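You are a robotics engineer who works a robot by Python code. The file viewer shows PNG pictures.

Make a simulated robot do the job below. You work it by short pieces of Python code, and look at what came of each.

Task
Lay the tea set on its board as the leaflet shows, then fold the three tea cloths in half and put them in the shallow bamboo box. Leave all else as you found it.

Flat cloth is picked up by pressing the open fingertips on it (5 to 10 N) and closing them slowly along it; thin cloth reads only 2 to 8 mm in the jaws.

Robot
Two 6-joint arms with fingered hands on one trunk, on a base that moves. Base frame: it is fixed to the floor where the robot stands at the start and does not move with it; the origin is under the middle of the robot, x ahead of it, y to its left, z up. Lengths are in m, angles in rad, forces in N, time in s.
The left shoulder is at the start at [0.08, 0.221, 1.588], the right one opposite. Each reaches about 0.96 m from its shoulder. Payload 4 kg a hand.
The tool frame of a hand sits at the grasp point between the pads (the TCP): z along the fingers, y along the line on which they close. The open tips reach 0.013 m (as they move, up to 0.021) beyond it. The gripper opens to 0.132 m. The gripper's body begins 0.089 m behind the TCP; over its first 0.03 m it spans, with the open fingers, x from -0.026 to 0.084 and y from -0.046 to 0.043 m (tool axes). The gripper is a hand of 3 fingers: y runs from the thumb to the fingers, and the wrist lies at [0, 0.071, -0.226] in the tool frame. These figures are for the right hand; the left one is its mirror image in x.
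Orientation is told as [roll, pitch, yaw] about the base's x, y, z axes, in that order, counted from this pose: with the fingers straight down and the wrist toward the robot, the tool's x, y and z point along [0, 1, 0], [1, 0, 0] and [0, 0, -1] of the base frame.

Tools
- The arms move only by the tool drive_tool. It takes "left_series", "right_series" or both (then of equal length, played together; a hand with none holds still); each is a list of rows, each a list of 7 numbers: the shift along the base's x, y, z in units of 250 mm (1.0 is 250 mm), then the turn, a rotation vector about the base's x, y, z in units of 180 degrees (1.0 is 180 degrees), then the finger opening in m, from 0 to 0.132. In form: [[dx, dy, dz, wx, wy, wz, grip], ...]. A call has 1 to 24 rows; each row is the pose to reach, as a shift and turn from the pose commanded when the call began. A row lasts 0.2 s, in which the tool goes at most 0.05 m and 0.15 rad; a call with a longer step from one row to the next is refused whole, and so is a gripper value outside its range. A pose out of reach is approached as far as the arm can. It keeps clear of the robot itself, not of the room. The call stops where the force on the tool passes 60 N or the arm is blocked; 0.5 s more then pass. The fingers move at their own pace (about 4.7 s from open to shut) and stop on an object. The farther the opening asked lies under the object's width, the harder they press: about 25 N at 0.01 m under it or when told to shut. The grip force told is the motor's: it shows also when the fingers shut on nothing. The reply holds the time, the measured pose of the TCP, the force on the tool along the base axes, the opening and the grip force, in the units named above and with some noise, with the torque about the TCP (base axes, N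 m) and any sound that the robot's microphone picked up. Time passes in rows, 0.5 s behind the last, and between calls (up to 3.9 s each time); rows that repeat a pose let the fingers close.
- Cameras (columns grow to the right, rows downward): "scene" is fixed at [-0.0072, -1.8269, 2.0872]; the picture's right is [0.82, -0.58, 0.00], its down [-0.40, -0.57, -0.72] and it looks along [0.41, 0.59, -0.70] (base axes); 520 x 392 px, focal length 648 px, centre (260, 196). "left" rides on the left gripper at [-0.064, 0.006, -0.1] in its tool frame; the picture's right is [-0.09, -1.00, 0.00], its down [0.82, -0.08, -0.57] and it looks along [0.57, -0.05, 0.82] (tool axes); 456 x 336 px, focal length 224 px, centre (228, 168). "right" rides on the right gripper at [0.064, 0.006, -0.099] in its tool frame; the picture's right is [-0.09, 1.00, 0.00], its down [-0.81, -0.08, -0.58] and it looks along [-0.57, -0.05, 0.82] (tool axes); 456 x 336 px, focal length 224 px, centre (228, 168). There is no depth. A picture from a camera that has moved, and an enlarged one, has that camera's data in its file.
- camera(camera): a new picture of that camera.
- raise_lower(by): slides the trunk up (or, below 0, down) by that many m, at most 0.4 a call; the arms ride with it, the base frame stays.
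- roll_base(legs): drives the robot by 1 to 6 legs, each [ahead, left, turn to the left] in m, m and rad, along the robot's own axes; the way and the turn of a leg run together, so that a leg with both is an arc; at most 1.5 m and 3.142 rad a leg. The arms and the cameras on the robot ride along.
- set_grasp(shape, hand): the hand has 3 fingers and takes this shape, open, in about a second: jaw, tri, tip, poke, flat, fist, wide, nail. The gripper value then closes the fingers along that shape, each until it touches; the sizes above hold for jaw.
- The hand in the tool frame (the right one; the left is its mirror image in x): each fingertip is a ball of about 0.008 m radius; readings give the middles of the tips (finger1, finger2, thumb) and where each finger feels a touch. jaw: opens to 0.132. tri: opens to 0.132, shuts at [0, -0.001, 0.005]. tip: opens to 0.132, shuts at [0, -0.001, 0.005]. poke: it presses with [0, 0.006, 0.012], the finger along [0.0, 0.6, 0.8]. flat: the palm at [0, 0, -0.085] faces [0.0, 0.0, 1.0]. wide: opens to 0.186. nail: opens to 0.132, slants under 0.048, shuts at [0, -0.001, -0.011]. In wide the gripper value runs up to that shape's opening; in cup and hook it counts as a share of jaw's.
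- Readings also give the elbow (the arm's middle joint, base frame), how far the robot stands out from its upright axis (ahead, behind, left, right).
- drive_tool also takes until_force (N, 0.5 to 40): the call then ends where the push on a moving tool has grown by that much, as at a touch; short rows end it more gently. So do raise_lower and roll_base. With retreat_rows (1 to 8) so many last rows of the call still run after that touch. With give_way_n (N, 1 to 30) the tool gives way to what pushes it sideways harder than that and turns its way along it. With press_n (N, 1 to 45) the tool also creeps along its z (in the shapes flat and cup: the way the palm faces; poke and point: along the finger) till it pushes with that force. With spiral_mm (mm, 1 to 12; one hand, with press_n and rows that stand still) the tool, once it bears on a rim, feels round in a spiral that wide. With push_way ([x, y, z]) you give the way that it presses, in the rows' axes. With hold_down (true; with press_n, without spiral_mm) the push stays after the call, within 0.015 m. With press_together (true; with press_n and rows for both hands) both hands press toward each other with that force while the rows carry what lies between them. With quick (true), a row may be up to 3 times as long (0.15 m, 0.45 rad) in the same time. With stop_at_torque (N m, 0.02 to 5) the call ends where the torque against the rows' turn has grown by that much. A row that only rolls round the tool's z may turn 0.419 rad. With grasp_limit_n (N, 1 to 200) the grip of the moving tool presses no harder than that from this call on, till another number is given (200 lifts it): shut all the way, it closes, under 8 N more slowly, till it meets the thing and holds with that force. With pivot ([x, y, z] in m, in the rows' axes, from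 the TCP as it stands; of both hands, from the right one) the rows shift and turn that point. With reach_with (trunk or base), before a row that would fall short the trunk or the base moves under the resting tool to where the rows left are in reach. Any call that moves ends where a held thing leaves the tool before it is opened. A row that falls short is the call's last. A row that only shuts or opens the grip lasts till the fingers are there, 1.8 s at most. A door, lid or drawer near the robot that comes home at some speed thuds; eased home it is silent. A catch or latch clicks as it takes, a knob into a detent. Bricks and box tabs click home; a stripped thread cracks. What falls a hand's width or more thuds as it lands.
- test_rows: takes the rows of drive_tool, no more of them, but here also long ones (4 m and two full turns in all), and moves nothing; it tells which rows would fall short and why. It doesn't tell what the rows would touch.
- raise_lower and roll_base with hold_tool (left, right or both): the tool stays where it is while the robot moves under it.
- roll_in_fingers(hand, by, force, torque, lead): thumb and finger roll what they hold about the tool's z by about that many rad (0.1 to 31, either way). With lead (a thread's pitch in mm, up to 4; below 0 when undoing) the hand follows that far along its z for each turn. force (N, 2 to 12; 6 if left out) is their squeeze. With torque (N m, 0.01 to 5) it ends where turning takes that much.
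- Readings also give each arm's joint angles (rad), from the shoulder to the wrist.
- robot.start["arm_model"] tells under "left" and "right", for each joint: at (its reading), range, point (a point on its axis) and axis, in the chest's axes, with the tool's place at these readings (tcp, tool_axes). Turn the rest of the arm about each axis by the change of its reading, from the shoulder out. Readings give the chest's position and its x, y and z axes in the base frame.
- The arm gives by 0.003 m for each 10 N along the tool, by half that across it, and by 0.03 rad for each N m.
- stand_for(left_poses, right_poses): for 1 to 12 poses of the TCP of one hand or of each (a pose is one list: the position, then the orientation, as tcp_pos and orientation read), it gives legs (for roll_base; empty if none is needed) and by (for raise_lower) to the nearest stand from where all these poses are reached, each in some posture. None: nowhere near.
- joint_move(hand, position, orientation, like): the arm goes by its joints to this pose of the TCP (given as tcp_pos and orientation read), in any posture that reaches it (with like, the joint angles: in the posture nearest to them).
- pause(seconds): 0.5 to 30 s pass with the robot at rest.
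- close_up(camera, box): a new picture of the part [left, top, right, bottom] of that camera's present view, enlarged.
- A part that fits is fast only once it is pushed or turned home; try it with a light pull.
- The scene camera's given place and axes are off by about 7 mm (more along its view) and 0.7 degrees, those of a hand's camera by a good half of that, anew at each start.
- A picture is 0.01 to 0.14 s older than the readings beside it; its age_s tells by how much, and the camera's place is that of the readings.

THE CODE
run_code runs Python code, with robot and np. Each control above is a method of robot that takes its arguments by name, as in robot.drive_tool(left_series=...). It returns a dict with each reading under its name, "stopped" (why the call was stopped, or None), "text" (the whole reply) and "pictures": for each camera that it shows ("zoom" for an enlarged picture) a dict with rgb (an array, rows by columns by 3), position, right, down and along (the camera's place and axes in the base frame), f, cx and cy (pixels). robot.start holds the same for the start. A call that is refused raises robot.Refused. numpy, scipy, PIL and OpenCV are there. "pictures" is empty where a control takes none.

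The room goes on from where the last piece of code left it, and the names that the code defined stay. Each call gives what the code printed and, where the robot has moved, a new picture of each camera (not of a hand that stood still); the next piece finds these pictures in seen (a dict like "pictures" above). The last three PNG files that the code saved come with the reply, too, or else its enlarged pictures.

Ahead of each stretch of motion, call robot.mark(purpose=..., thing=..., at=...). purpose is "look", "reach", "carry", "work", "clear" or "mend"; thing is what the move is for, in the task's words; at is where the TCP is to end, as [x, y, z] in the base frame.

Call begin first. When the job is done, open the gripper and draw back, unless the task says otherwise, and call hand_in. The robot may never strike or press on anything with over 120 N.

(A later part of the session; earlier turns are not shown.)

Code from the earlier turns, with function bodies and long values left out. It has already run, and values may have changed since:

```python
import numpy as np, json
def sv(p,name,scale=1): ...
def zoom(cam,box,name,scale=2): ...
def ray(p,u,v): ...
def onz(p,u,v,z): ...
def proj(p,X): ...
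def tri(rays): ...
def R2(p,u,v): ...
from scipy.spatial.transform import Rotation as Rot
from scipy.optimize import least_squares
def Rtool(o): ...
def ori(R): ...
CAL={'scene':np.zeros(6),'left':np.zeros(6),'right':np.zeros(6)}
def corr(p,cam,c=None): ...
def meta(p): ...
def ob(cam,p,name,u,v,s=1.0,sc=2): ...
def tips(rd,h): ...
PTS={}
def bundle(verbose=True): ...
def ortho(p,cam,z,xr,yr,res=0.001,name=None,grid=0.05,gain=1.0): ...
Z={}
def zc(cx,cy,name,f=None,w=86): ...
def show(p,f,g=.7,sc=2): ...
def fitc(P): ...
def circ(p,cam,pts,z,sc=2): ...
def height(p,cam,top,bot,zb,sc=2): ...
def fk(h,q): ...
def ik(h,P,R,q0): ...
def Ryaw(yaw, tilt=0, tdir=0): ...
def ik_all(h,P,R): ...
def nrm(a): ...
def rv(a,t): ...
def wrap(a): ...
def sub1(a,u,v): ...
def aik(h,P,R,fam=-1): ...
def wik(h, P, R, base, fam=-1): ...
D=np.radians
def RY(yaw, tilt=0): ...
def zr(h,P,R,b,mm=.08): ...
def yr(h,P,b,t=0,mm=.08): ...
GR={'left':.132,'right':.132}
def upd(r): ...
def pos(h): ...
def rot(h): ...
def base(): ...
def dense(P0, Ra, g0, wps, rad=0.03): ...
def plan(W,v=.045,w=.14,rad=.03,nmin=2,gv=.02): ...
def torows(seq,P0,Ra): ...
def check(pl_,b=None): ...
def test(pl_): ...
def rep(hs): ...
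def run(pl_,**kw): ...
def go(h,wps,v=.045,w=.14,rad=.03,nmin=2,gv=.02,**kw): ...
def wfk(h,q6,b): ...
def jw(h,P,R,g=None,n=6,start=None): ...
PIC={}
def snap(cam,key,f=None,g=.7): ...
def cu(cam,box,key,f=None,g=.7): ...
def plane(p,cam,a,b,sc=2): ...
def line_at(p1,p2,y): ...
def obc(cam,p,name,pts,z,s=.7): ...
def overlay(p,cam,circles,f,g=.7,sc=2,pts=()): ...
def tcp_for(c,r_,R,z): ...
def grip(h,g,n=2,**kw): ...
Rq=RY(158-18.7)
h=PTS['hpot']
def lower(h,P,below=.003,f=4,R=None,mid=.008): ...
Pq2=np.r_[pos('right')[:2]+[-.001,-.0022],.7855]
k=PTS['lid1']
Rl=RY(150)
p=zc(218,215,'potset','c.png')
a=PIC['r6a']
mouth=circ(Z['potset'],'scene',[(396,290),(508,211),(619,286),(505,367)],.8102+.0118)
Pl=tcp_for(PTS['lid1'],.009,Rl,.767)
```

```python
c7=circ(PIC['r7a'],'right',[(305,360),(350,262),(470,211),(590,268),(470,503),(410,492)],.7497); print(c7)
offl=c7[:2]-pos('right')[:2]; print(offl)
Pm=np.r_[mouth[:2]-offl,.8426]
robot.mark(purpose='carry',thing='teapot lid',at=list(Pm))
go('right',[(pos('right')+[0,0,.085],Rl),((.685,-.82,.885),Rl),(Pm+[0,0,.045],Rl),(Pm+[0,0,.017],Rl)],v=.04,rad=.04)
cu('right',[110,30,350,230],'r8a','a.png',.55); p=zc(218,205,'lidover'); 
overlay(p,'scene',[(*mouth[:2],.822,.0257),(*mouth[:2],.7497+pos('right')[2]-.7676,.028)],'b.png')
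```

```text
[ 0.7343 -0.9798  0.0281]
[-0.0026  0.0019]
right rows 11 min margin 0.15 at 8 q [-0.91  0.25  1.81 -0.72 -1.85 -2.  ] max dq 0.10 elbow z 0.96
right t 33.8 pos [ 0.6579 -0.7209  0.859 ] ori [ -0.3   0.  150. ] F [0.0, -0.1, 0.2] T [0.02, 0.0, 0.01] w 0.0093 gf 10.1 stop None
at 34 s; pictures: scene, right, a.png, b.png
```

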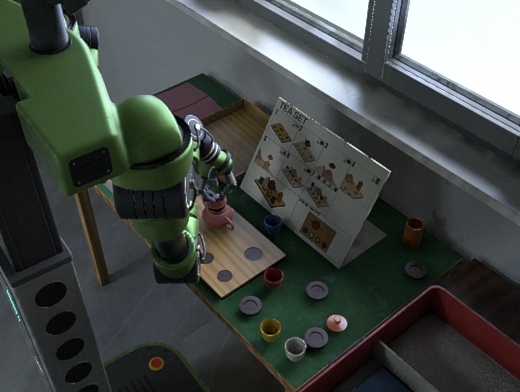

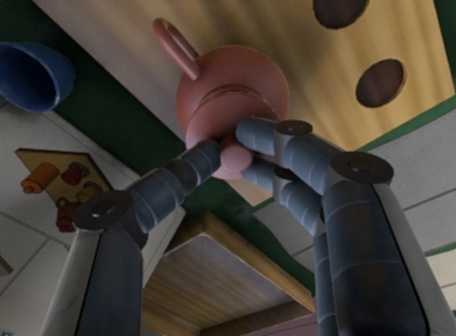

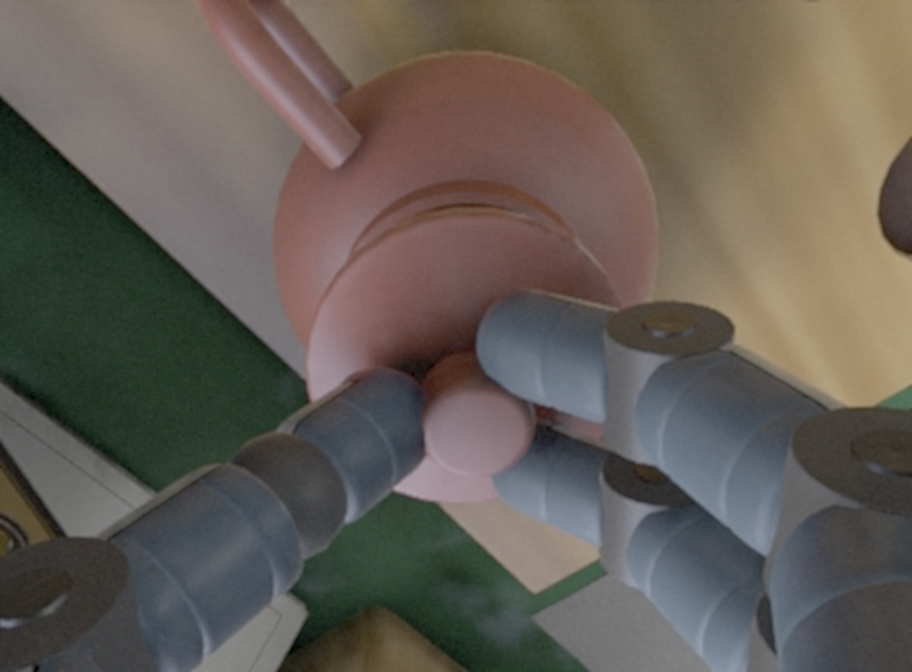

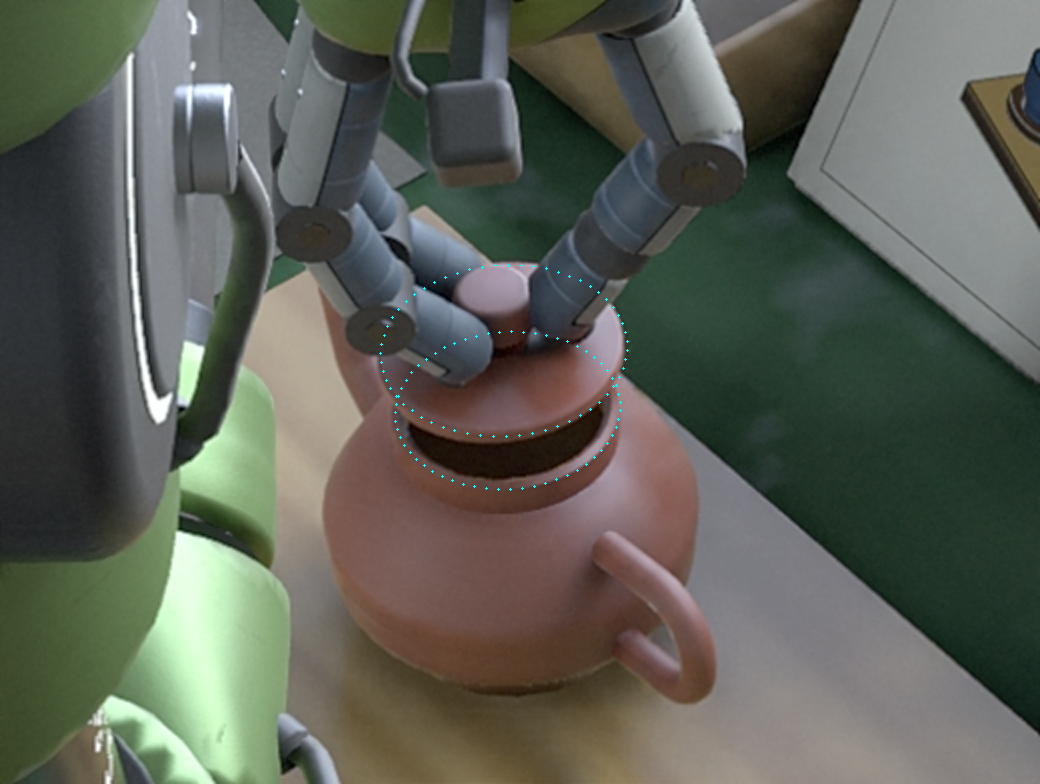

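```python
def fit3d(views,r_,c0,n0=(0,0),free_r=False):
    t=np.linspace(0,2*np.pi,720)
    def f(x):
        Rm=Rot.from_rotvec([x[3],x[4],0]).as_matrix(); rr=x[5] if free_r else r_
        C=x[:3]+np.c_[rr*np.cos(t),rr*np.sin(t),0*t]@Rm.T; out=[]
        for p,cam,pts in views:
            uv=proj(corr(p,cam),C)*2-.5; ce=uv.mean(0)
            for P in pts:
                d=np.linalg.norm(uv-P,axis=1);i=d.argmin();tg=nrm(uv[(i+1)%719]-uv[i-1 if i else 718]); e=np.array(P)-uv[i]; out.append(tg[0]*e[1]-tg[1]*e[0])
        return np.r_[out,x[3]/.2,x[4]/.2,(x[5]-r_)/.001]
    s=least_squares(f,np.r_[c0,n0,r_],x_scale=[.001,.001,.001,.02,.02,.001],diff_step=None)
    return s.x[:3],Rot.from_rotvec([s.x[3],s.x[4],0]).apply([0,0,1]),s.x[5],np.abs(s.fun).max()
kt,e=tri([R2(corr(PIC['r8a'],'right'),478,430),R2(corr(Z['lidover'],'scene'),491,289)]); print(kt,e)
c,n,_,e=fit3d([(PIC['r8a'],'right',[(307,365),(350,263),(470,210),(590,262),(470,501),(410,492)]),(Z['lidover'],'scene',[(379,360),(420,415),(495,437),(570,420),(624,350),(610,305),(520,263)])],.028,np.r_[mouth[:2],.841]); print(c,n,e,nrm(kt-c))
```

```text
[ 0.6522 -0.7205  0.8631] [0.0001406367520296684, 0.00014063675202947488]
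[ 0.6547 -0.719   0.8416] [ 0.0063 -0.0177  0.9998] 2.594862021920383 [-0.1164 -0.0691  0.9908]
at 34 s; pictures: none, as the robot has not moved
```

```python
def level(h,n,c):
    n=nrm(n); ax=np.cross(n,[0,0,1]); Rc=Rot.from_rotvec(nrm(ax)*np.arcsin(np.linalg.norm(ax))).as_matrix()
    return Rc@(pos(h)-c),Rc@rot(h)
c=np.array([.655,-.7188,.8411]); n=np.sin(D(6))*rot('right')[:,1]+[0,0,np.cos(D(6))]
d,Rn=level('right',n,c); Pm=np.r_[mouth[:2],.8247]+d; print(Pm)
r=lower('right',Pm,R=Rn,f=3)
p=zc(218,205,'liddown'); overlay(p,'scene',[(*mouth[:2],.8247,.028)],'a.png')
```

```text
[ 0.6598 -0.722   0.8421]
right t 35.8 pos [ 0.6607 -0.7224  0.8423] ori [ -0.2  -5.8 150. ] F [-0.4, 0.1, 0.7] T [-0.04, -0.06, 0.02] w 0.0099 gf 10.0 stop stopped in row 6 (right hand): the force on the tool changed by as much as was asked; the commanded pose now lies on the row's line, as far along as the tool got
at 36 s; pictures: scene, right, a.png
```

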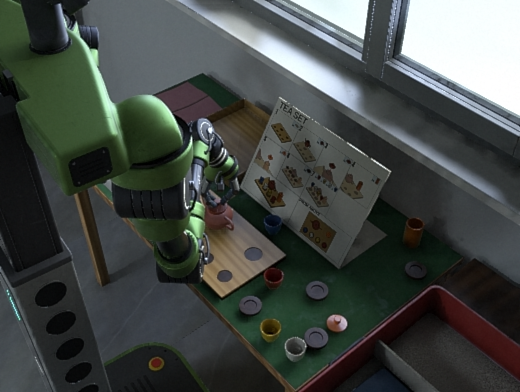

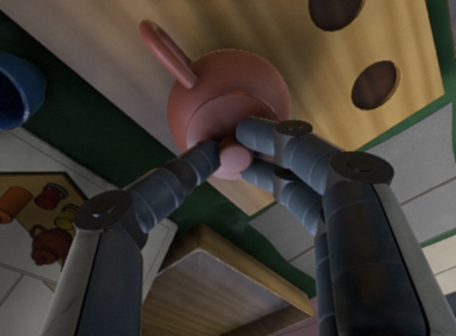

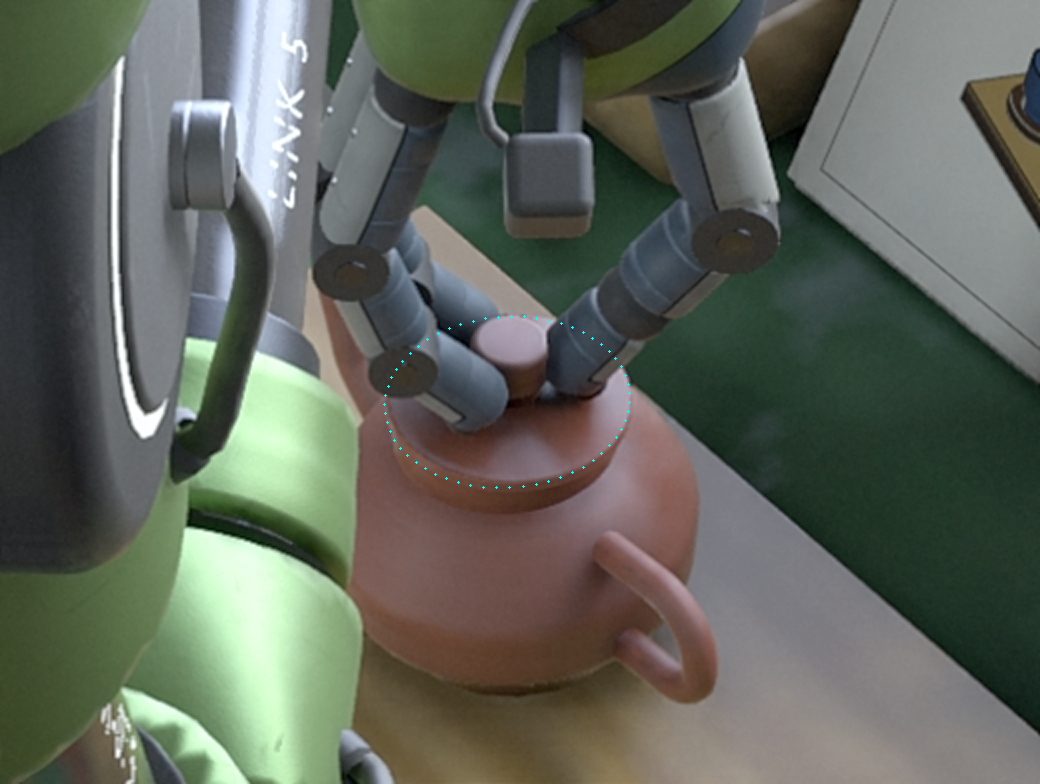

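```python
Rc=RY(145,35); cc=PTS['caddy_top']
Pc=tcp_for(cc,.024,Rc,.791)-Rc[:,2]*.0045
print(Pc,wik('right',Pc,Rc,base()))
Pa=Pc-Rc[:,2]*.06
robot.mark(purpose='clear',thing='teapot lid',at=list(pos('right')+[0,0,.04]))
grip('right',.034,1)
pl_=plan({'right':[(pos('right')+[0,0,.05],None,.04),((.72,-1.0,.90),RY(150,12),.06),((.84,-1.135,.89),RY(147,28),.072),((.97,-1.14,.875),Rc,.074),(Pa,Rc,.074)]},v=.042,rad=.05); check(pl_)
robot.mark(purpose='reach',thing='tea caddy',at=list(Pc))
run(pl_)
cu('right',[110,20,350,240],'r9a','a.png',.55); zc(218,205,'lidset','b.png'); zc(400,225,'caddyapp','c.png',w=130)
```

```text
[ 1.0572 -1.0872  0.7947] (array([ 0.1421,  0.7337,  0.631 ,  0.2282, -0.4906, -2.6012]), np.float64(0.33104317750456397), array([ 0.6014, -1.1044,  1.0856]), array([ 0.9251, -1.1528,  0.9795]))
right t 37.0 pos [ 0.6606 -0.7225  0.8424] ori [ -0.2  -5.9 150. ] F [0.0, 0.5, 0.3] T [-0.09, 0.0, 0.01] w 0.0338 gf 0.0 stop None
['right_fingertips: [[0.0119, 0.0247, 0.0049], [-0.012, 0.0246, 0.0047], [-0.0002, -0.0266, 0.0039]]']
right rows 18 min margin 0.13 at 1 q [-0.85  0.26  1.84 -0.62 -1.88 -2.02] max dq 0.21 elbow z 0.96
right t 41.3 pos [ 1.0373 -1.1164  0.8435] ori [-35.   -0.1 145.2] F [-1.8, -0.7, -0.1] T [0.1, -0.25, -0.08] w 0.0725 gf 0.1 stop None
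at 41 s; pictures: scene, right, a.png, b.png, c.png
```

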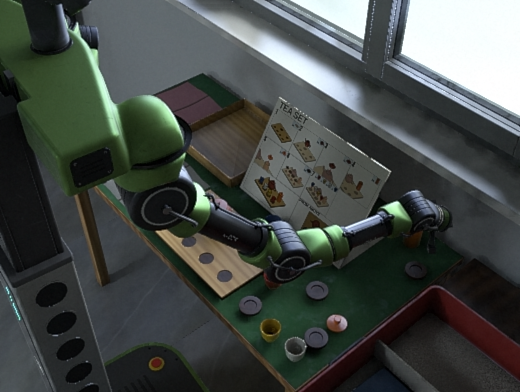

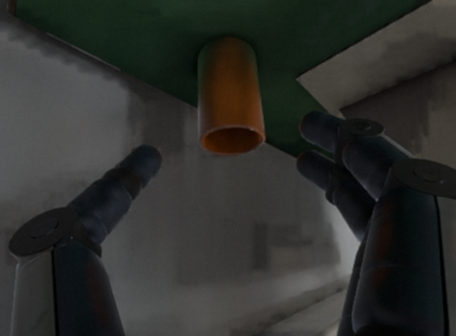

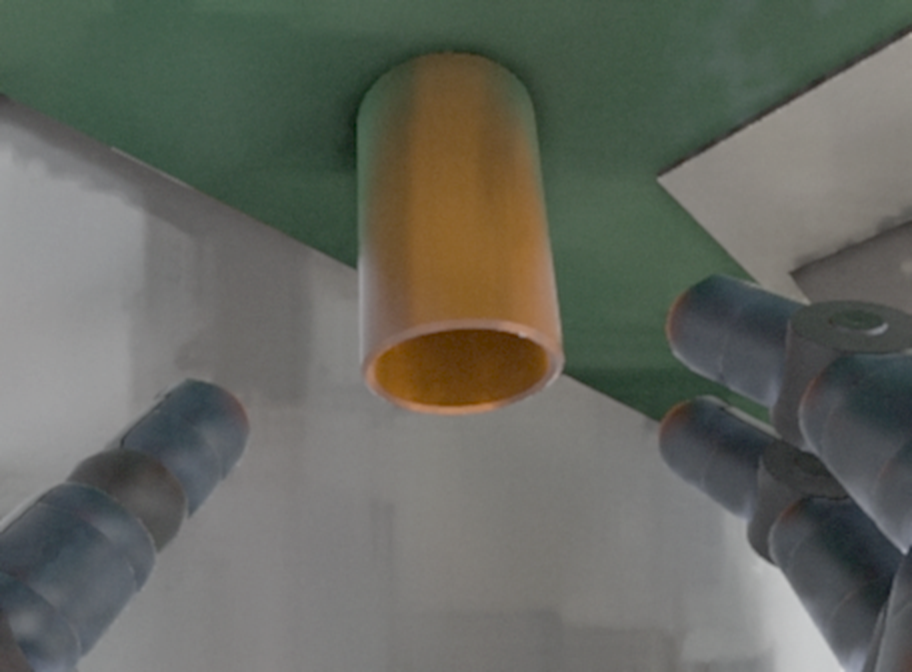

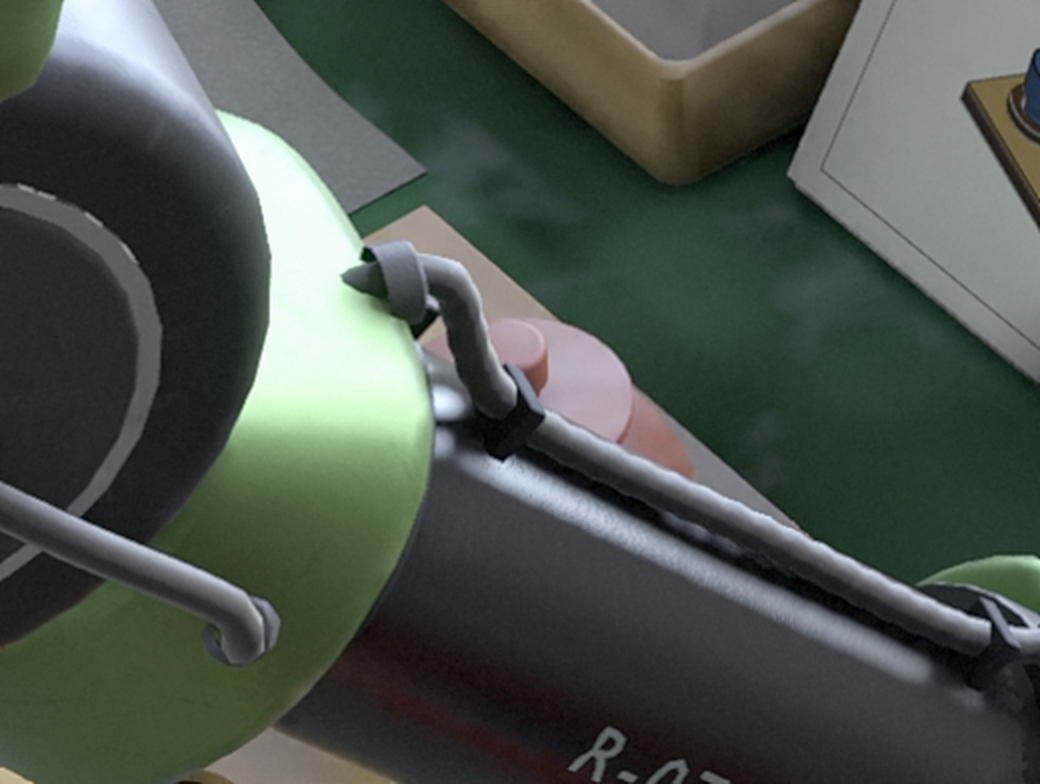

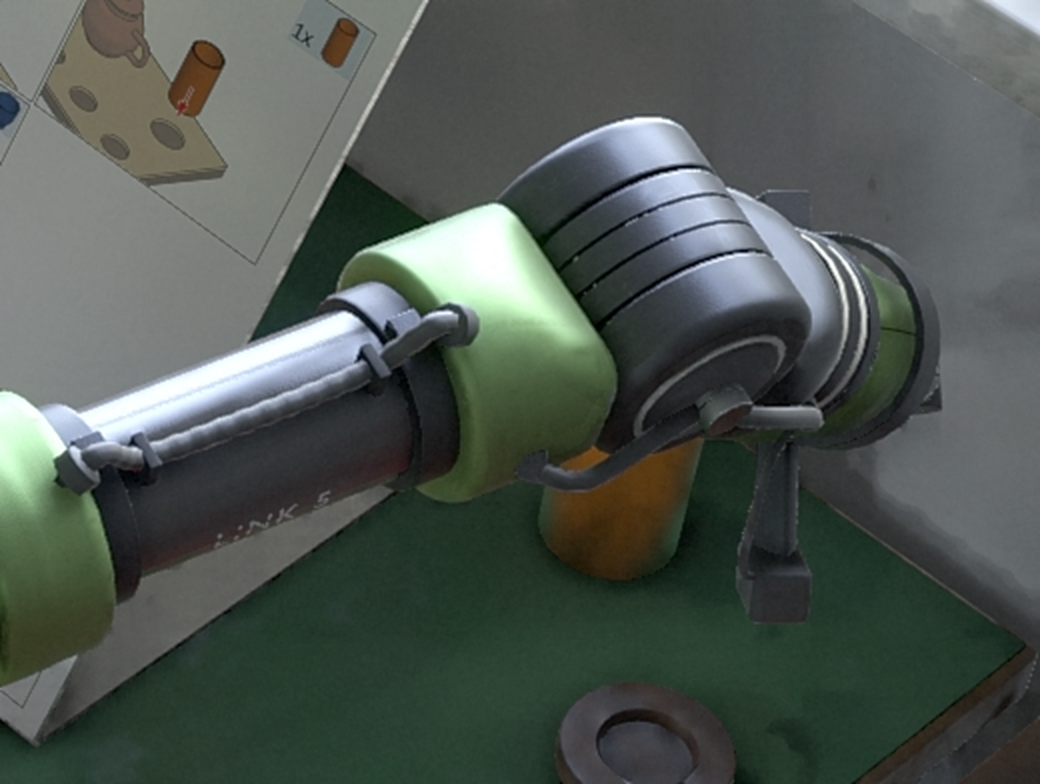

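```python
a=PIC['r9a']
print(obc('right',a,'caddy_top',[(362,372),(400,333),(462,319),(530,330),(564,362),(530,396),(463,416),(395,403)],.8153))
ob('right',a,'leafback',657,178)
print('bot',circ(a,'right',[(358,112),(385,72),(446,52),(505,67),(535,105)],.741))
bundle(False); cc=PTS['caddy_top']; print(cc,CAL)
overlay(a,'right',[(*cc,.024),(*cc[:2],.741,.024),(*cc[:2],.746,.024)],'a.png',.55)
Pc=tcp_for(cc,.024,Rc,.791)-Rc[:,2]*.0045
go('right',[(Pc,Rc,.072)],v=.022)
r=grip('right',.03,2,grasp_limit_n=12)
cu('right',[110,20,350,240],'r10a','b.png',.55)
```

```text
[ 1.0589 -1.0824  0.0244]
bot [ 1.0587 -1.0826  0.0249]
[ 1.0569 -1.0852  0.8169] {'scene': array([0.0041, 0.0011, 0.0087, 0.0115, 0.011 , 0.009 ]), 'left': array([ 0.0008,  0.0006,  0.0003, -0.0097, -0.0005,  0.0067]), 'right': array([ 0.0011,  0.0005,  0.0015, -0.0029, -0.0072, -0.0001])}
right rows 4 min margin 0.35 at 3 q [ 0.14  0.72  0.65  0.22 -0.5  -2.59] max dq 0.13 elbow z 1.06
right t 42.5 pos [ 1.056  -1.0875  0.7946] ori [-35.   -0.1 145.2] F [-2.0, -0.5, 0.1] T [0.07, -0.27, -0.09] w 0.0719 gf 0.3 stop None
right t 43.8 pos [ 1.0559 -1.0872  0.7944] ori [-34.9  -0.1 145.2] F [-1.7, -0.3, 0.0] T [0.05, -0.25, -0.09] w 0.0422 gf 12.6 stop None
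['right_fingertips: [[0.0122, 0.0278, 0.0043], [-0.0121, 0.0284, 0.0053], [-0.001, -0.0295, 0.0038]]', 'right_touch: [[0.0096, 0.0233, 0.0062], [-0.0095, 0.0243, 0.004], [0.0, -0.0216, 0.0039]]']
at 44 s; pictures: scene, right, a.png, b.png
```

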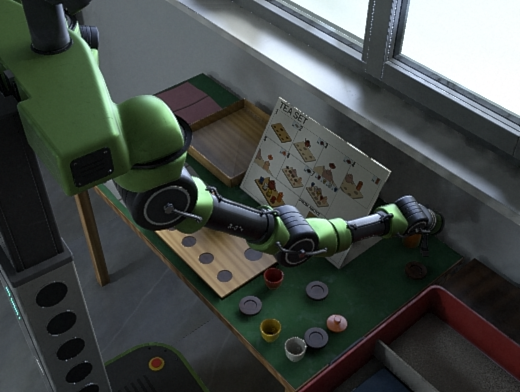

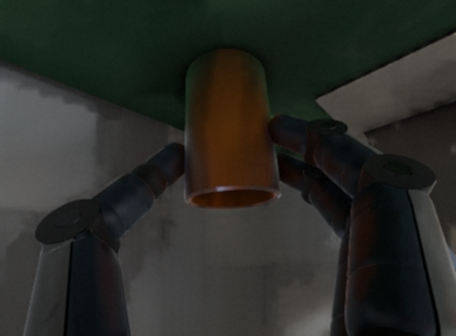

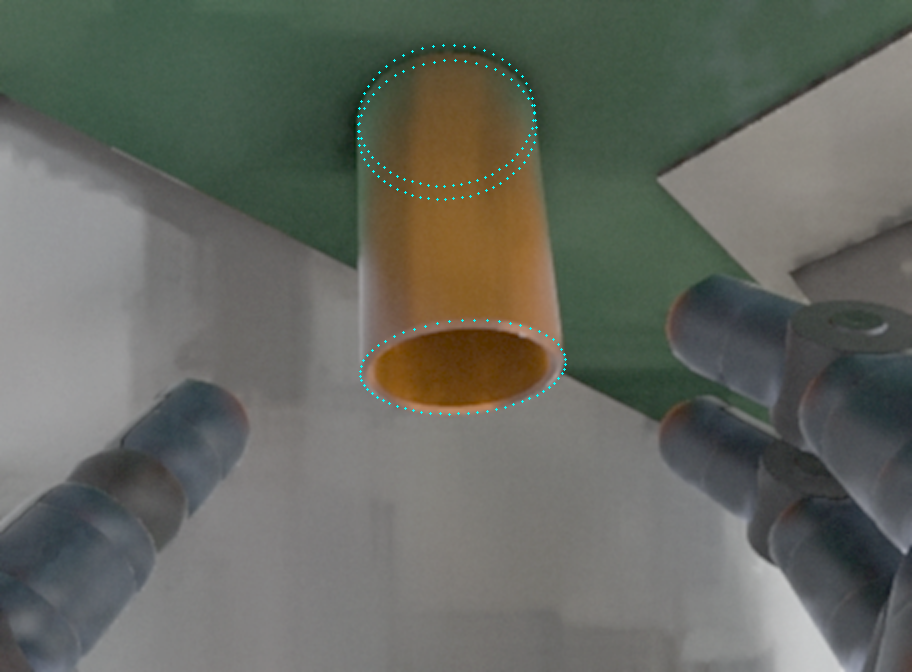

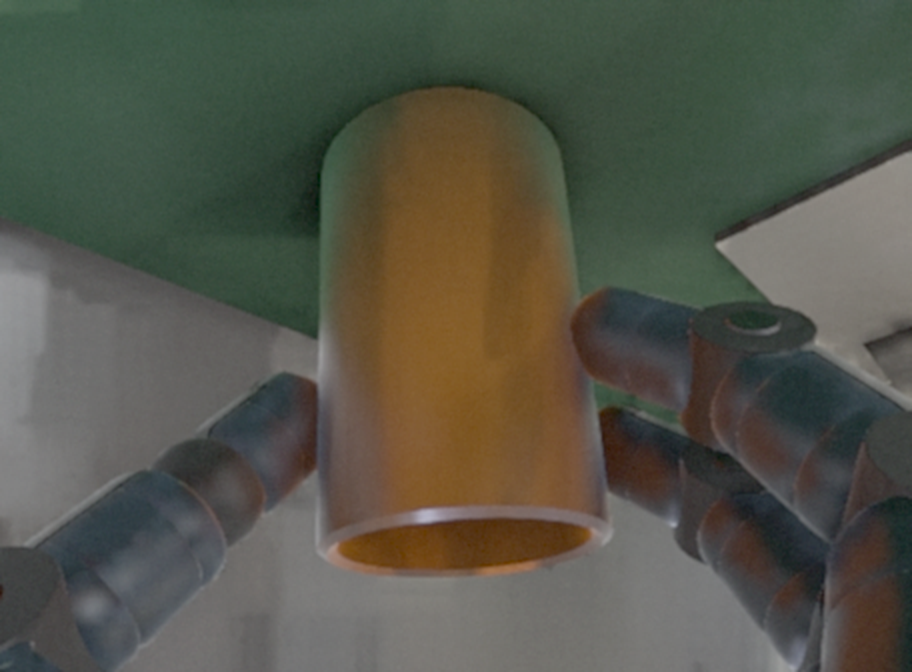

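```python
offc=cc[:2]-pos('right')[:2]; zc0=pos('right')[2]; print(offc)
Ph=np.r_[PTS['hcaddy'][:2]-offc,zc0+.0118]
robot.mark(purpose='carry',thing='tea caddy',at=list(Ph))
go('right',[(pos('right')+[-.005,-.01,.035],Rc),((.98,-1.135,.868),Rc),((.80,-1.12,.878),Rc),(Ph+[0,0,.065],Rc),(Ph+[0,0,.02],Rc)],v=.04,rad=.06)
cu('right',[110,20,350,240],'r11a','a.png',.55); p=zc(253,243,'caddyover'); h=PTS['hcaddy']; dz=pos('right')[2]-zc0
overlay(p,'scene',[(*h,.0251),(*h[:2],.741+dz,.024),(*h[:2],.8165+dz,.024)],'b.png')
```

```text
[0.001 0.002]
right rows 17 min margin 0.30 at 13 q [-0.32 -0.33  2.26 -0.29 -1.09 -1.96] max dq 0.24 elbow z 0.96
right t 47.7 pos [ 0.6682 -0.8754  0.8268] ori [-35.1   0.1 145. ] F [-1.8, -0.2, -0.9] T [0.03, -0.25, -0.09] w 0.0422 gf 12.2 stop None
at 48 s; pictures: scene, right, a.png, b.png
```

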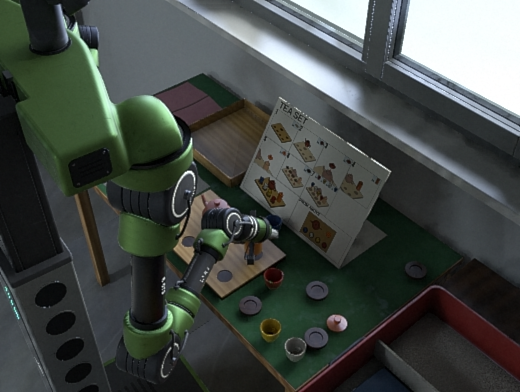

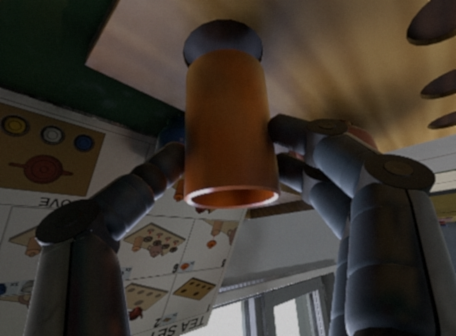

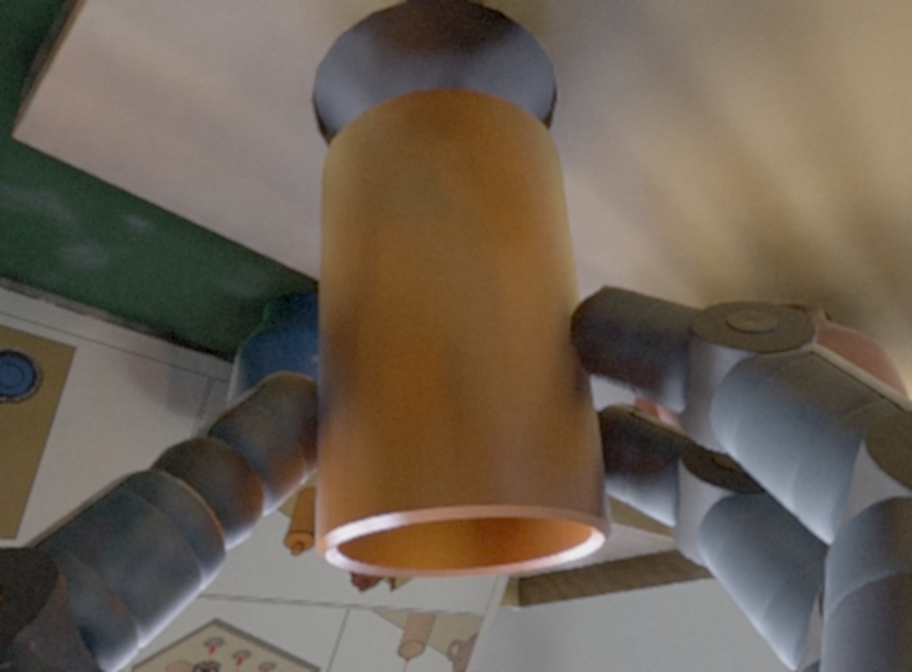

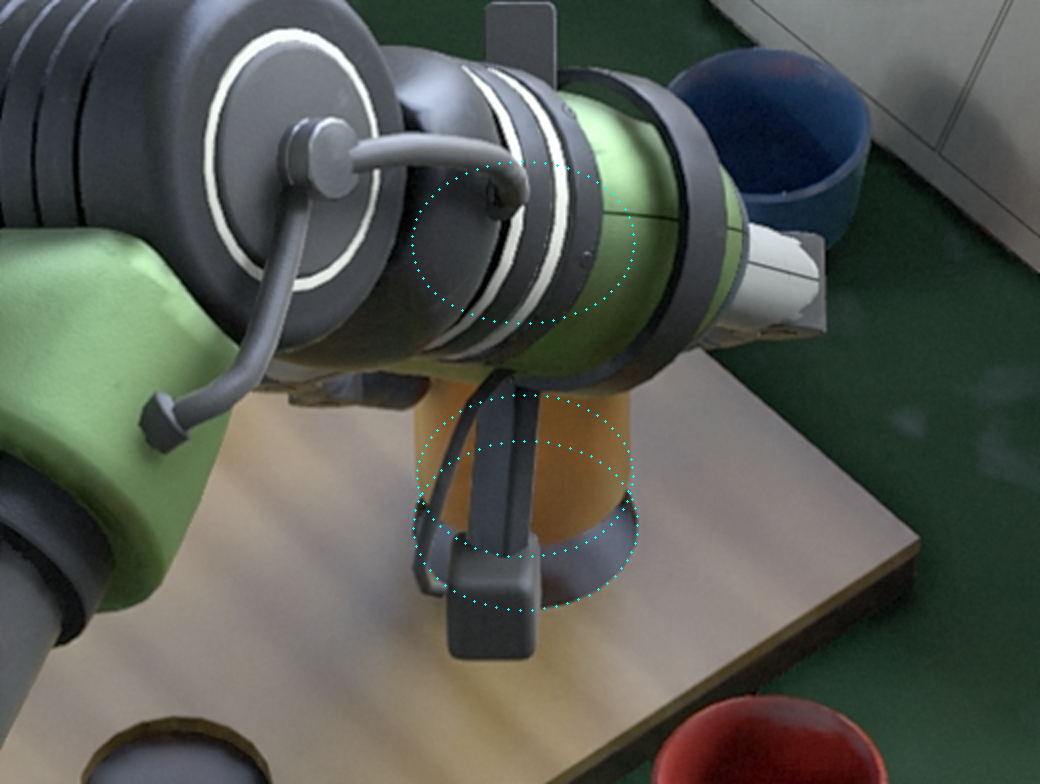

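```python
a=PIC['r11a']
c,n,rr,e=fit3d([(a,'right',[(316,545),(350,522),(400,510),(465,506),(540,508),(590,518),(610,535),(590,556),(530,571),(460,577),(380,574),(335,563)])],.024,np.r_[h[:2],.8165+dz]); print('rim',c,n,rr,e)
print('rim flat',circ(a,'right',[(316,545),(400,510),(465,506),(540,508),(610,535),(530,571),(460,577),(380,574)],.8165+dz))
print('hole',circ(a,'right',[(313,98),(330,52),(380,12),(500,12),(540,45),(557,90)],.7565),h)
print('bottom',circ(a,'right',[(323,165),(340,128),(390,98),(445,89),(500,97),(545,123),(562,155)],.7435+dz))
```

```text
rim [ 0.6693 -0.8718  0.8487] [-0.0082 -0.041   0.9991] 0.024 0.8746163246232759
rim flat [ 0.6691 -0.8717  0.0265]
hole [ 0.6693 -0.8728  0.0254] [ 0.669  -0.8734  0.7568]
bottom [ 0.6688 -0.8726  0.0242]
at 48 s; pictures: none, as the robot has not moved
```

```python
Ph=np.r_[pos('right')[:2]+[.0003,-.0005],zc0+.0118]
r=lower('right',Ph,R=Rc,f=4); print('rise',pos('right')[2]-zc0)
cu('right',[130,10,330,160],'r12a','a.png',.55)
```

```text
right t 49.9 pos [ 0.6685 -0.8758  0.8073] ori [-35.1   0.  145. ] F [-1.9, -0.7, 0.0] T [0.02, -0.26, -0.11] w 0.0422 gf 11.6 stop stopped in row 7 (right hand): the force on the tool changed by as much as was asked; the commanded pose now lies on the row's line, as far along as the tool got
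rise 0.012900000000000023
at 50 s; pictures: scene, right, a.png
```

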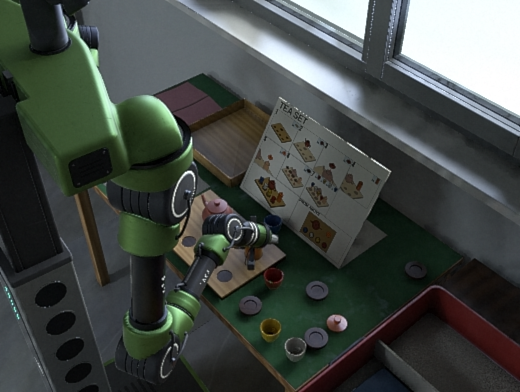

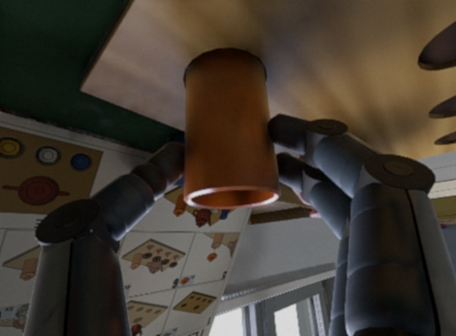

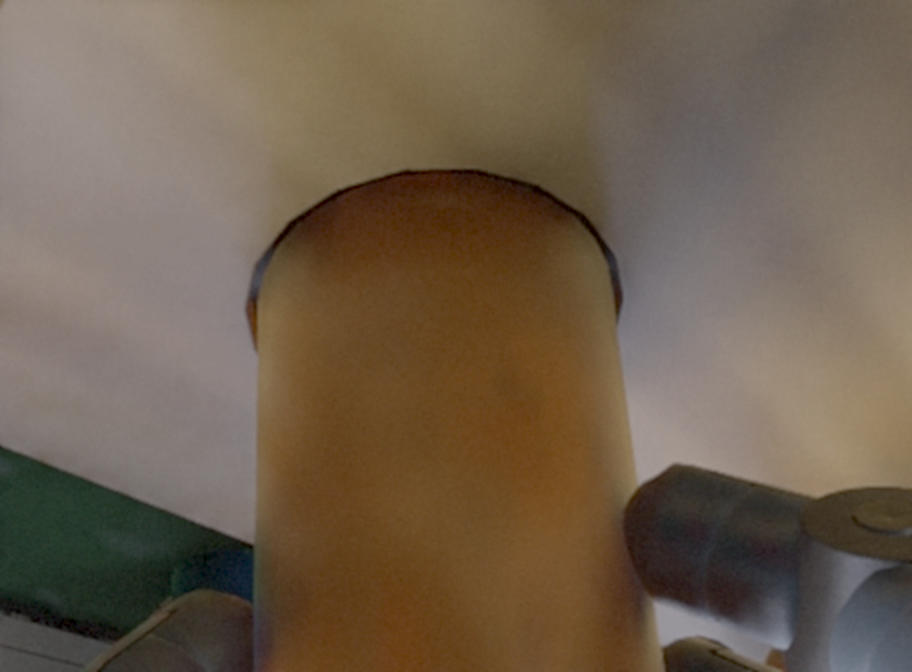

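```python
robot.mark(purpose='clear',thing='tea caddy',at=list(pos('right')-Rc[:,2]*.06))
grip('right',.07,1)
Rl2=Ryaw(D(140),D(3),D(140-180)); k2=(PTS['lid2']+PTS['knob2'])/2
Pl2=tcp_for(k2,.009,RY(140),.7625)-Rl2[:,2]*.0045; print(Pl2)
robot.mark(purpose='reach',thing='caddy lid',at=list(Pl2))
go('right',[(pos('right')-Rc[:,2]*.065,Rc,.07),((.68,-1.07,.865),RY(142,12),.052),(Pl2+[0,0,.065],Rl2,.04),(Pl2+[0,0,.028],Rl2,.036)],v=.04,rad=.04)
cu('right',[110,10,350,190],'r13a','a.png',.55); zc(245,228,'caddyset','b.png')
```

```text
right t 51.2 pos [ 0.6686 -0.8757  0.8074] ori [-35.1   0.1 145. ] F [-1.7, -0.4, -0.1] T [0.06, -0.23, -0.09] w 0.0682 gf 0.1 stop None
['right_fingertips: [[0.0119, 0.0417, 0.0051], [-0.0119, 0.0424, 0.0062], [-0.0004, -0.0439, 0.0045]]']
[ 0.7101 -1.1752  0.767 ]
right rows 11 min margin 0.24 at 3 q [-0.22 -0.37  2.32 -0.29 -1.21 -2.14] max dq 0.17 elbow z 0.96
right t 54.0 pos [ 0.7099 -1.1758  0.7948] ori [  0.2  -3.  139.9] F [-0.3, 0.1, 0.4] T [-0.03, -0.06, 0.02] w 0.0366 gf 0.1 stop None
at 54 s; pictures: scene, right, a.png, b.png
```

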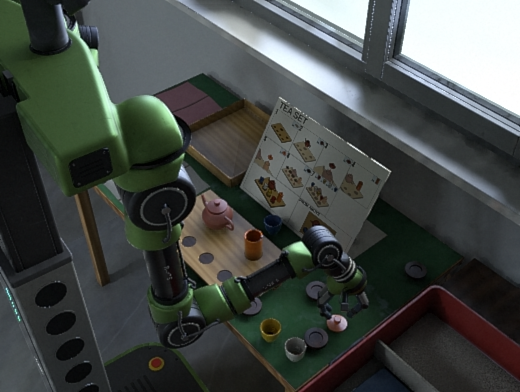

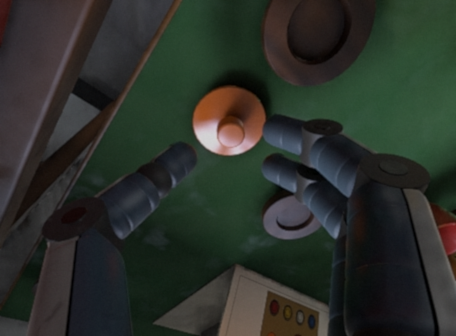

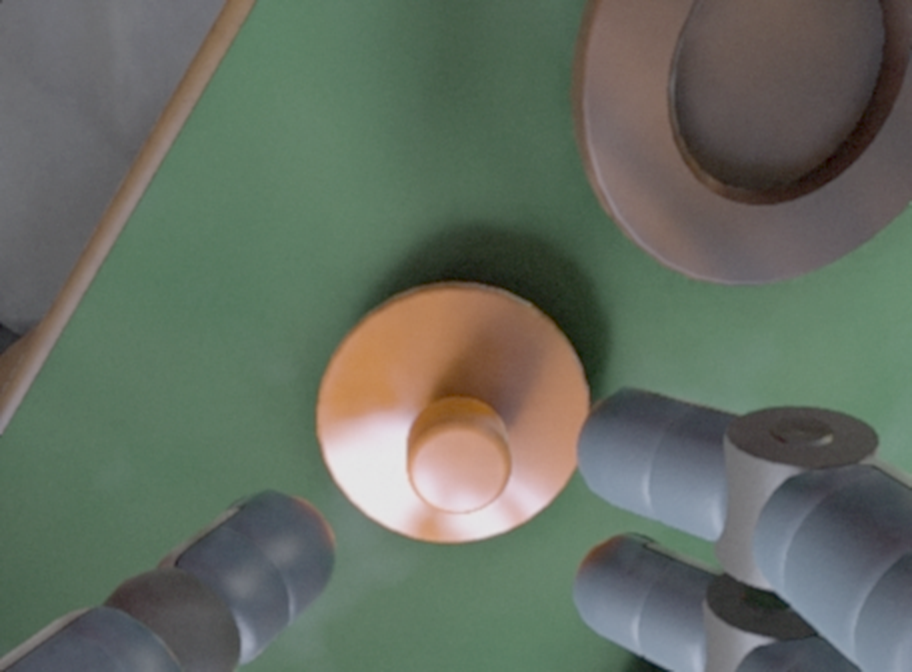

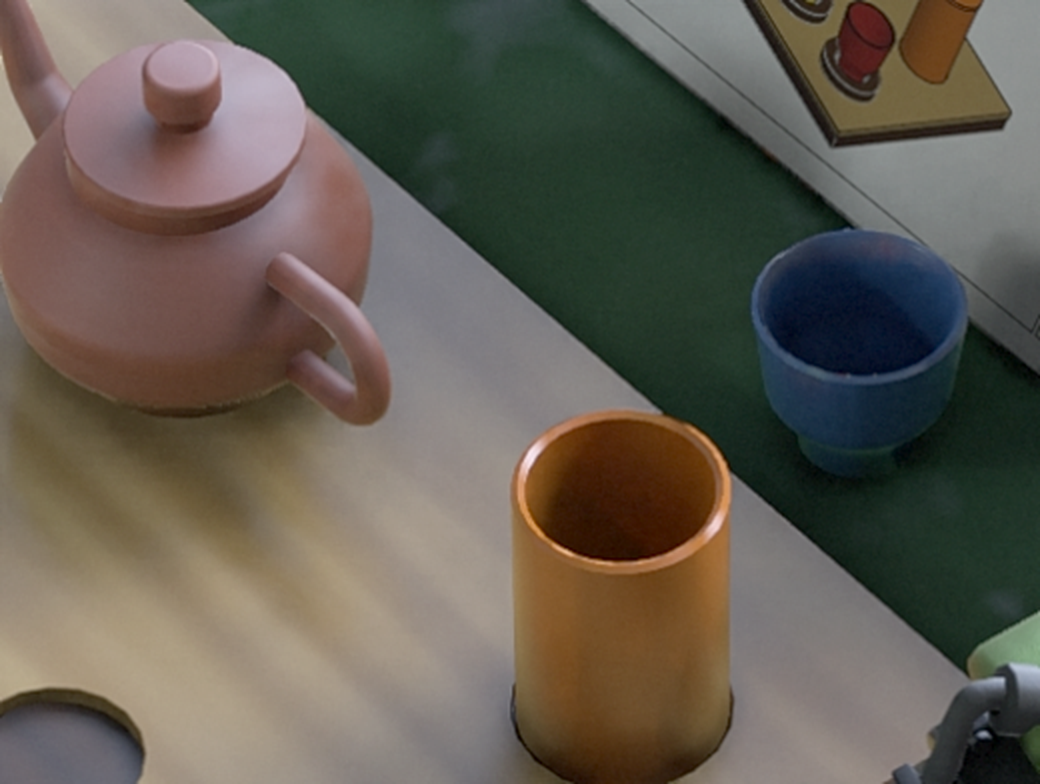

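```python
a=PIC['r13a']
print('lid2',obc('right',a,'lid2',[(317,415),(455,285),(591,412),(450,543)],.7497),PTS['lid2'])
ob('right',a,'knob2',458,468,1.5)
print('s3',obc('right',a,'s3_top',[(583,100),(620,225),(745,284),(850,254),(905,210)],.7577),PTS['s3_top'])
bundle(False); k2=PTS['lid2']; print(k2,PTS['knob2'])
ct=circ(Z['caddyset'],'scene',[(511,492),(622,408),(731,490),(622,573)],.8167+.012); print('caddy top',ct)
Pl2=tcp_for(k2,.009,RY(140),.7625)-Rl2[:,2]*.0045
go('right',[(Pl2,Rl2,.032)],v=.015)
r=grip('right',0,2,grasp_limit_n=8)
cu('right',[110,30,350,230],'r14a','a.png',.55); zl0=pos('right')[2]; offl=k2[:2]-pos('right')[:2]
```

```text
lid2 [ 0.7078 -1.1729  0.0254] [ 0.7078 -1.1735  0.7504]
s3 [ 0.6352 -1.1788  0.0291] [ 0.6357 -1.1796  0.7585]
[ 0.7078 -1.1733  0.7504] [ 0.7079 -1.1735  0.7686]
caddy top [ 0.6687 -0.8741  0.0242]
right rows 4 min margin 0.35 at 0 q [ 0.2  -0.08  1.92 -0.3  -1.28 -2.65] max dq 0.03 elbow z 0.96
right t 55.6 pos [ 0.7097 -1.1747  0.7669] ori [  0.2  -3.  139.9] F [0.2, 0.2, 0.8] T [-0.02, 0.04, 0.01] w 0.0332 gf 0.2 stop None
right t 57.6 pos [ 0.7097 -1.1749  0.7669] ori [  0.2  -3.  139.9] F [0.4, 0.3, 0.8] T [-0.04, 0.06, 0.02] w 0.0087 gf 6.1 stop None
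['right_fingertips: [[0.0125, 0.0095, 0.0052], [-0.0121, 0.0108, 0.0049], [0.0, -0.0149, 0.0042]]', 'right_touch: [[0.0055, 0.0072, 0.0053], [-0.0066, 0.0068, 0.005], [-0.001, -0.008, 0.0049]]']
at 58 s; pictures: scene, right, a.png
```

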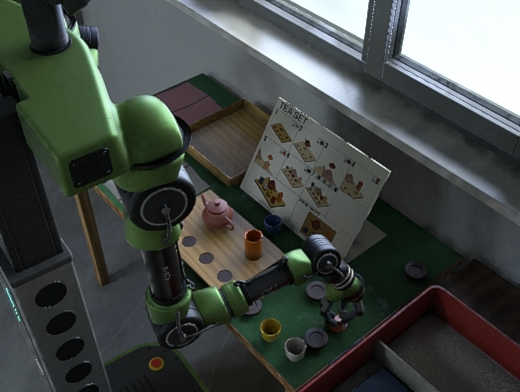

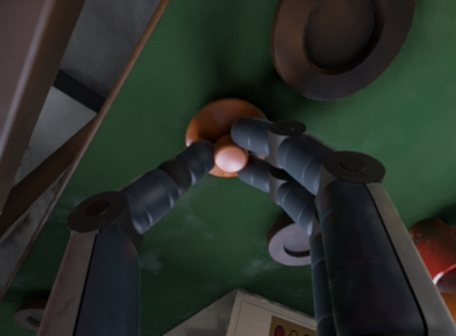

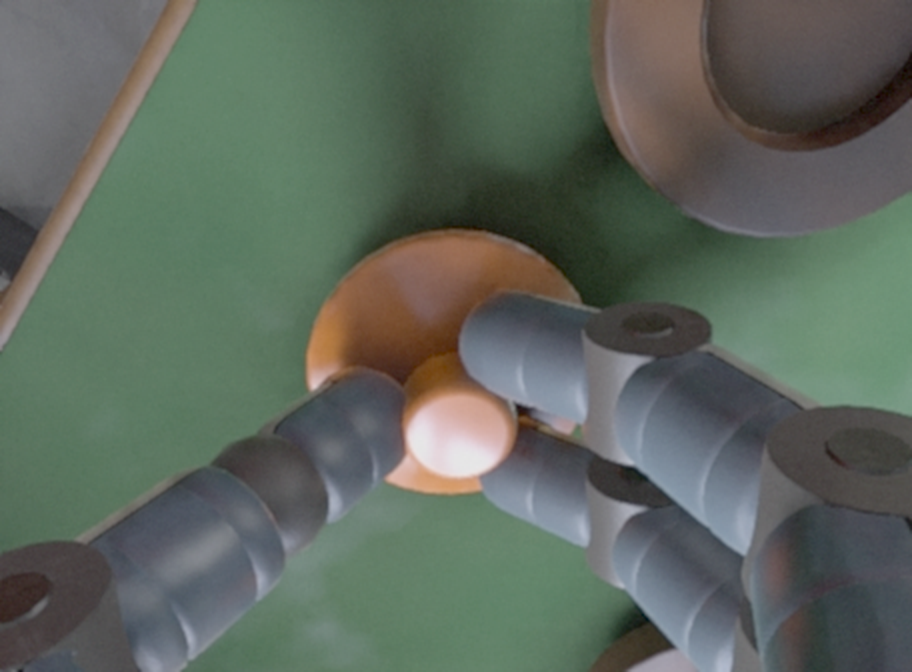

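```python
c=circ(PIC['r14a'],'right',[(306,362),(345,275),(455,232),(560,275),(445,494),(395,485)],.7504); print(c); offl=c[:2]-pos('right')[:2]
ctop=(ct[:2]+PTS['hcaddy'][:2])/2
Pm=np.r_[ctop-offl,zl0+.8287-.747]
robot.mark(purpose='carry',thing='caddy lid',at=list(Pm))
go('right',[(pos('right')+[0,0,.08],Rl2),((.68,-.97,.892),Rl2),(Pm+[0,0,.043],Rl2),(Pm+[0,0,.017],Rl2)],v=.04,rad=.04)
cu('right',[110,30,350,230],'r15a','a.png',.55); p=zc(253,230,'lid2over'); dz=pos('right')[2]-zl0
overlay(p,'scene',[(*ctop,.8287,.024),(*ctop,.7504+dz,.0251),(*ctop,.7686+dz,.0075)],'b.png')
```

```text
[ 0.7086 -1.1741  0.0254]
right rows 12 min margin 0.14 at 9 q [-0.59  0.05  2.1  -0.65 -1.87 -2.14] max dq 0.11 elbow z 0.96
right t 60.6 pos [ 0.6698 -0.8739  0.865 ] ori [ -0.2  -3.  139.9] F [0.2, 0.2, 0.1] T [-0.06, 0.02, 0.01] w 0.0096 gf 7.9 stop None
at 61 s; pictures: scene, right, a.png, b.png
```

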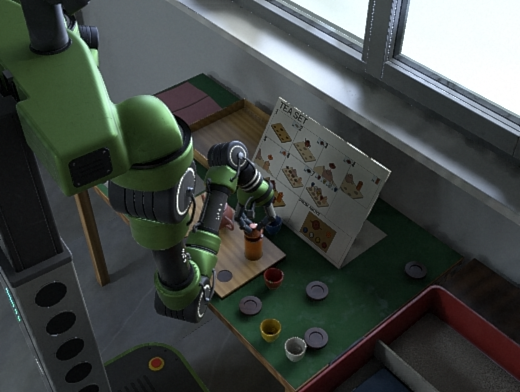

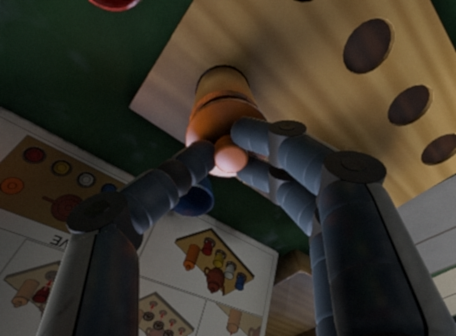

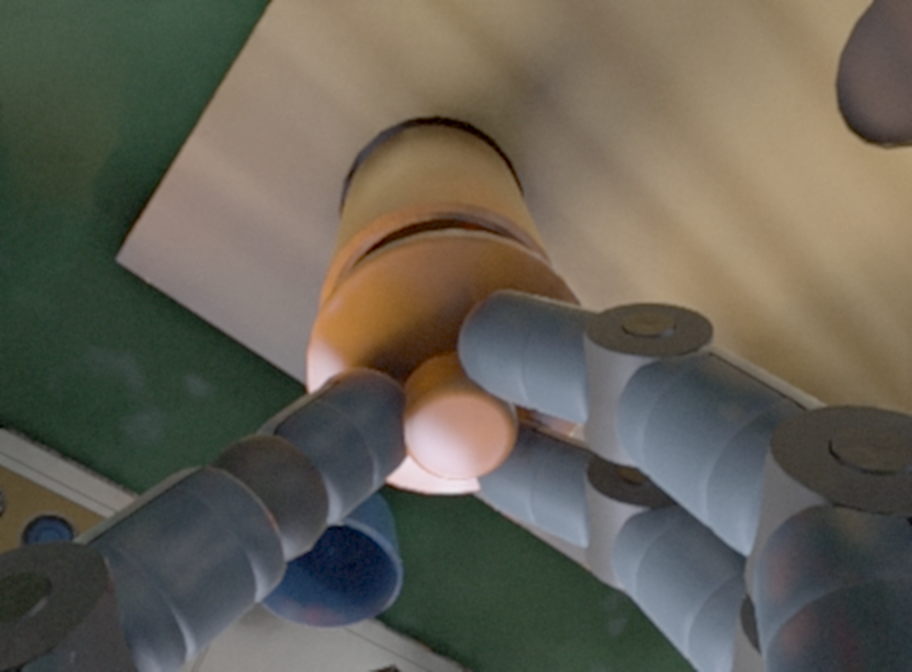

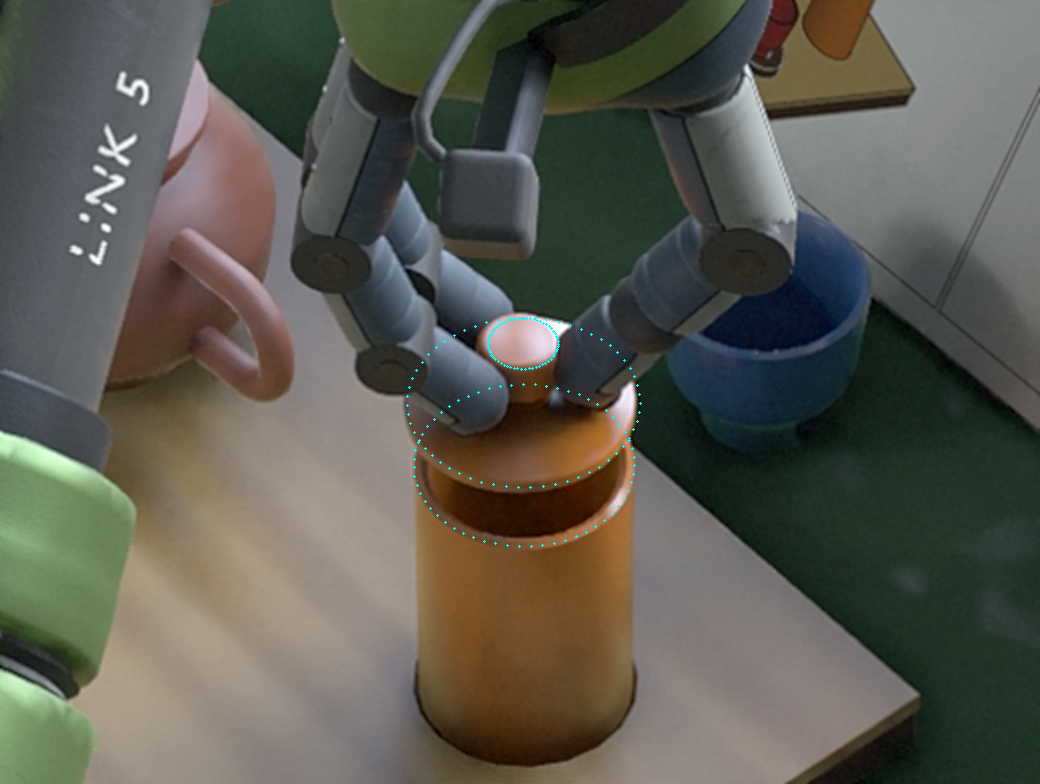

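```python
Pm=np.r_[pos('right')[:2]+[.0005,-.0003],zl0+.8287-.747]
r=lower('right',Pm,R=Rl2,f=3); print(Pm)
p=zc(253,230,'lid2down'); overlay(p,'scene',[(*ctop,.8321,.0251)],'a.png')
```

```text
right t 62.2 pos [ 0.6709 -0.8744  0.8467] ori [ -0.2  -3.  139.9] F [-0.1, -0.3, 2.6] T [0.0, 0.01, 0.0] w 0.0099 gf 8.1 stop None
[ 0.6703 -0.8742  0.8486]
at 62 s; pictures: scene, right, a.png
```

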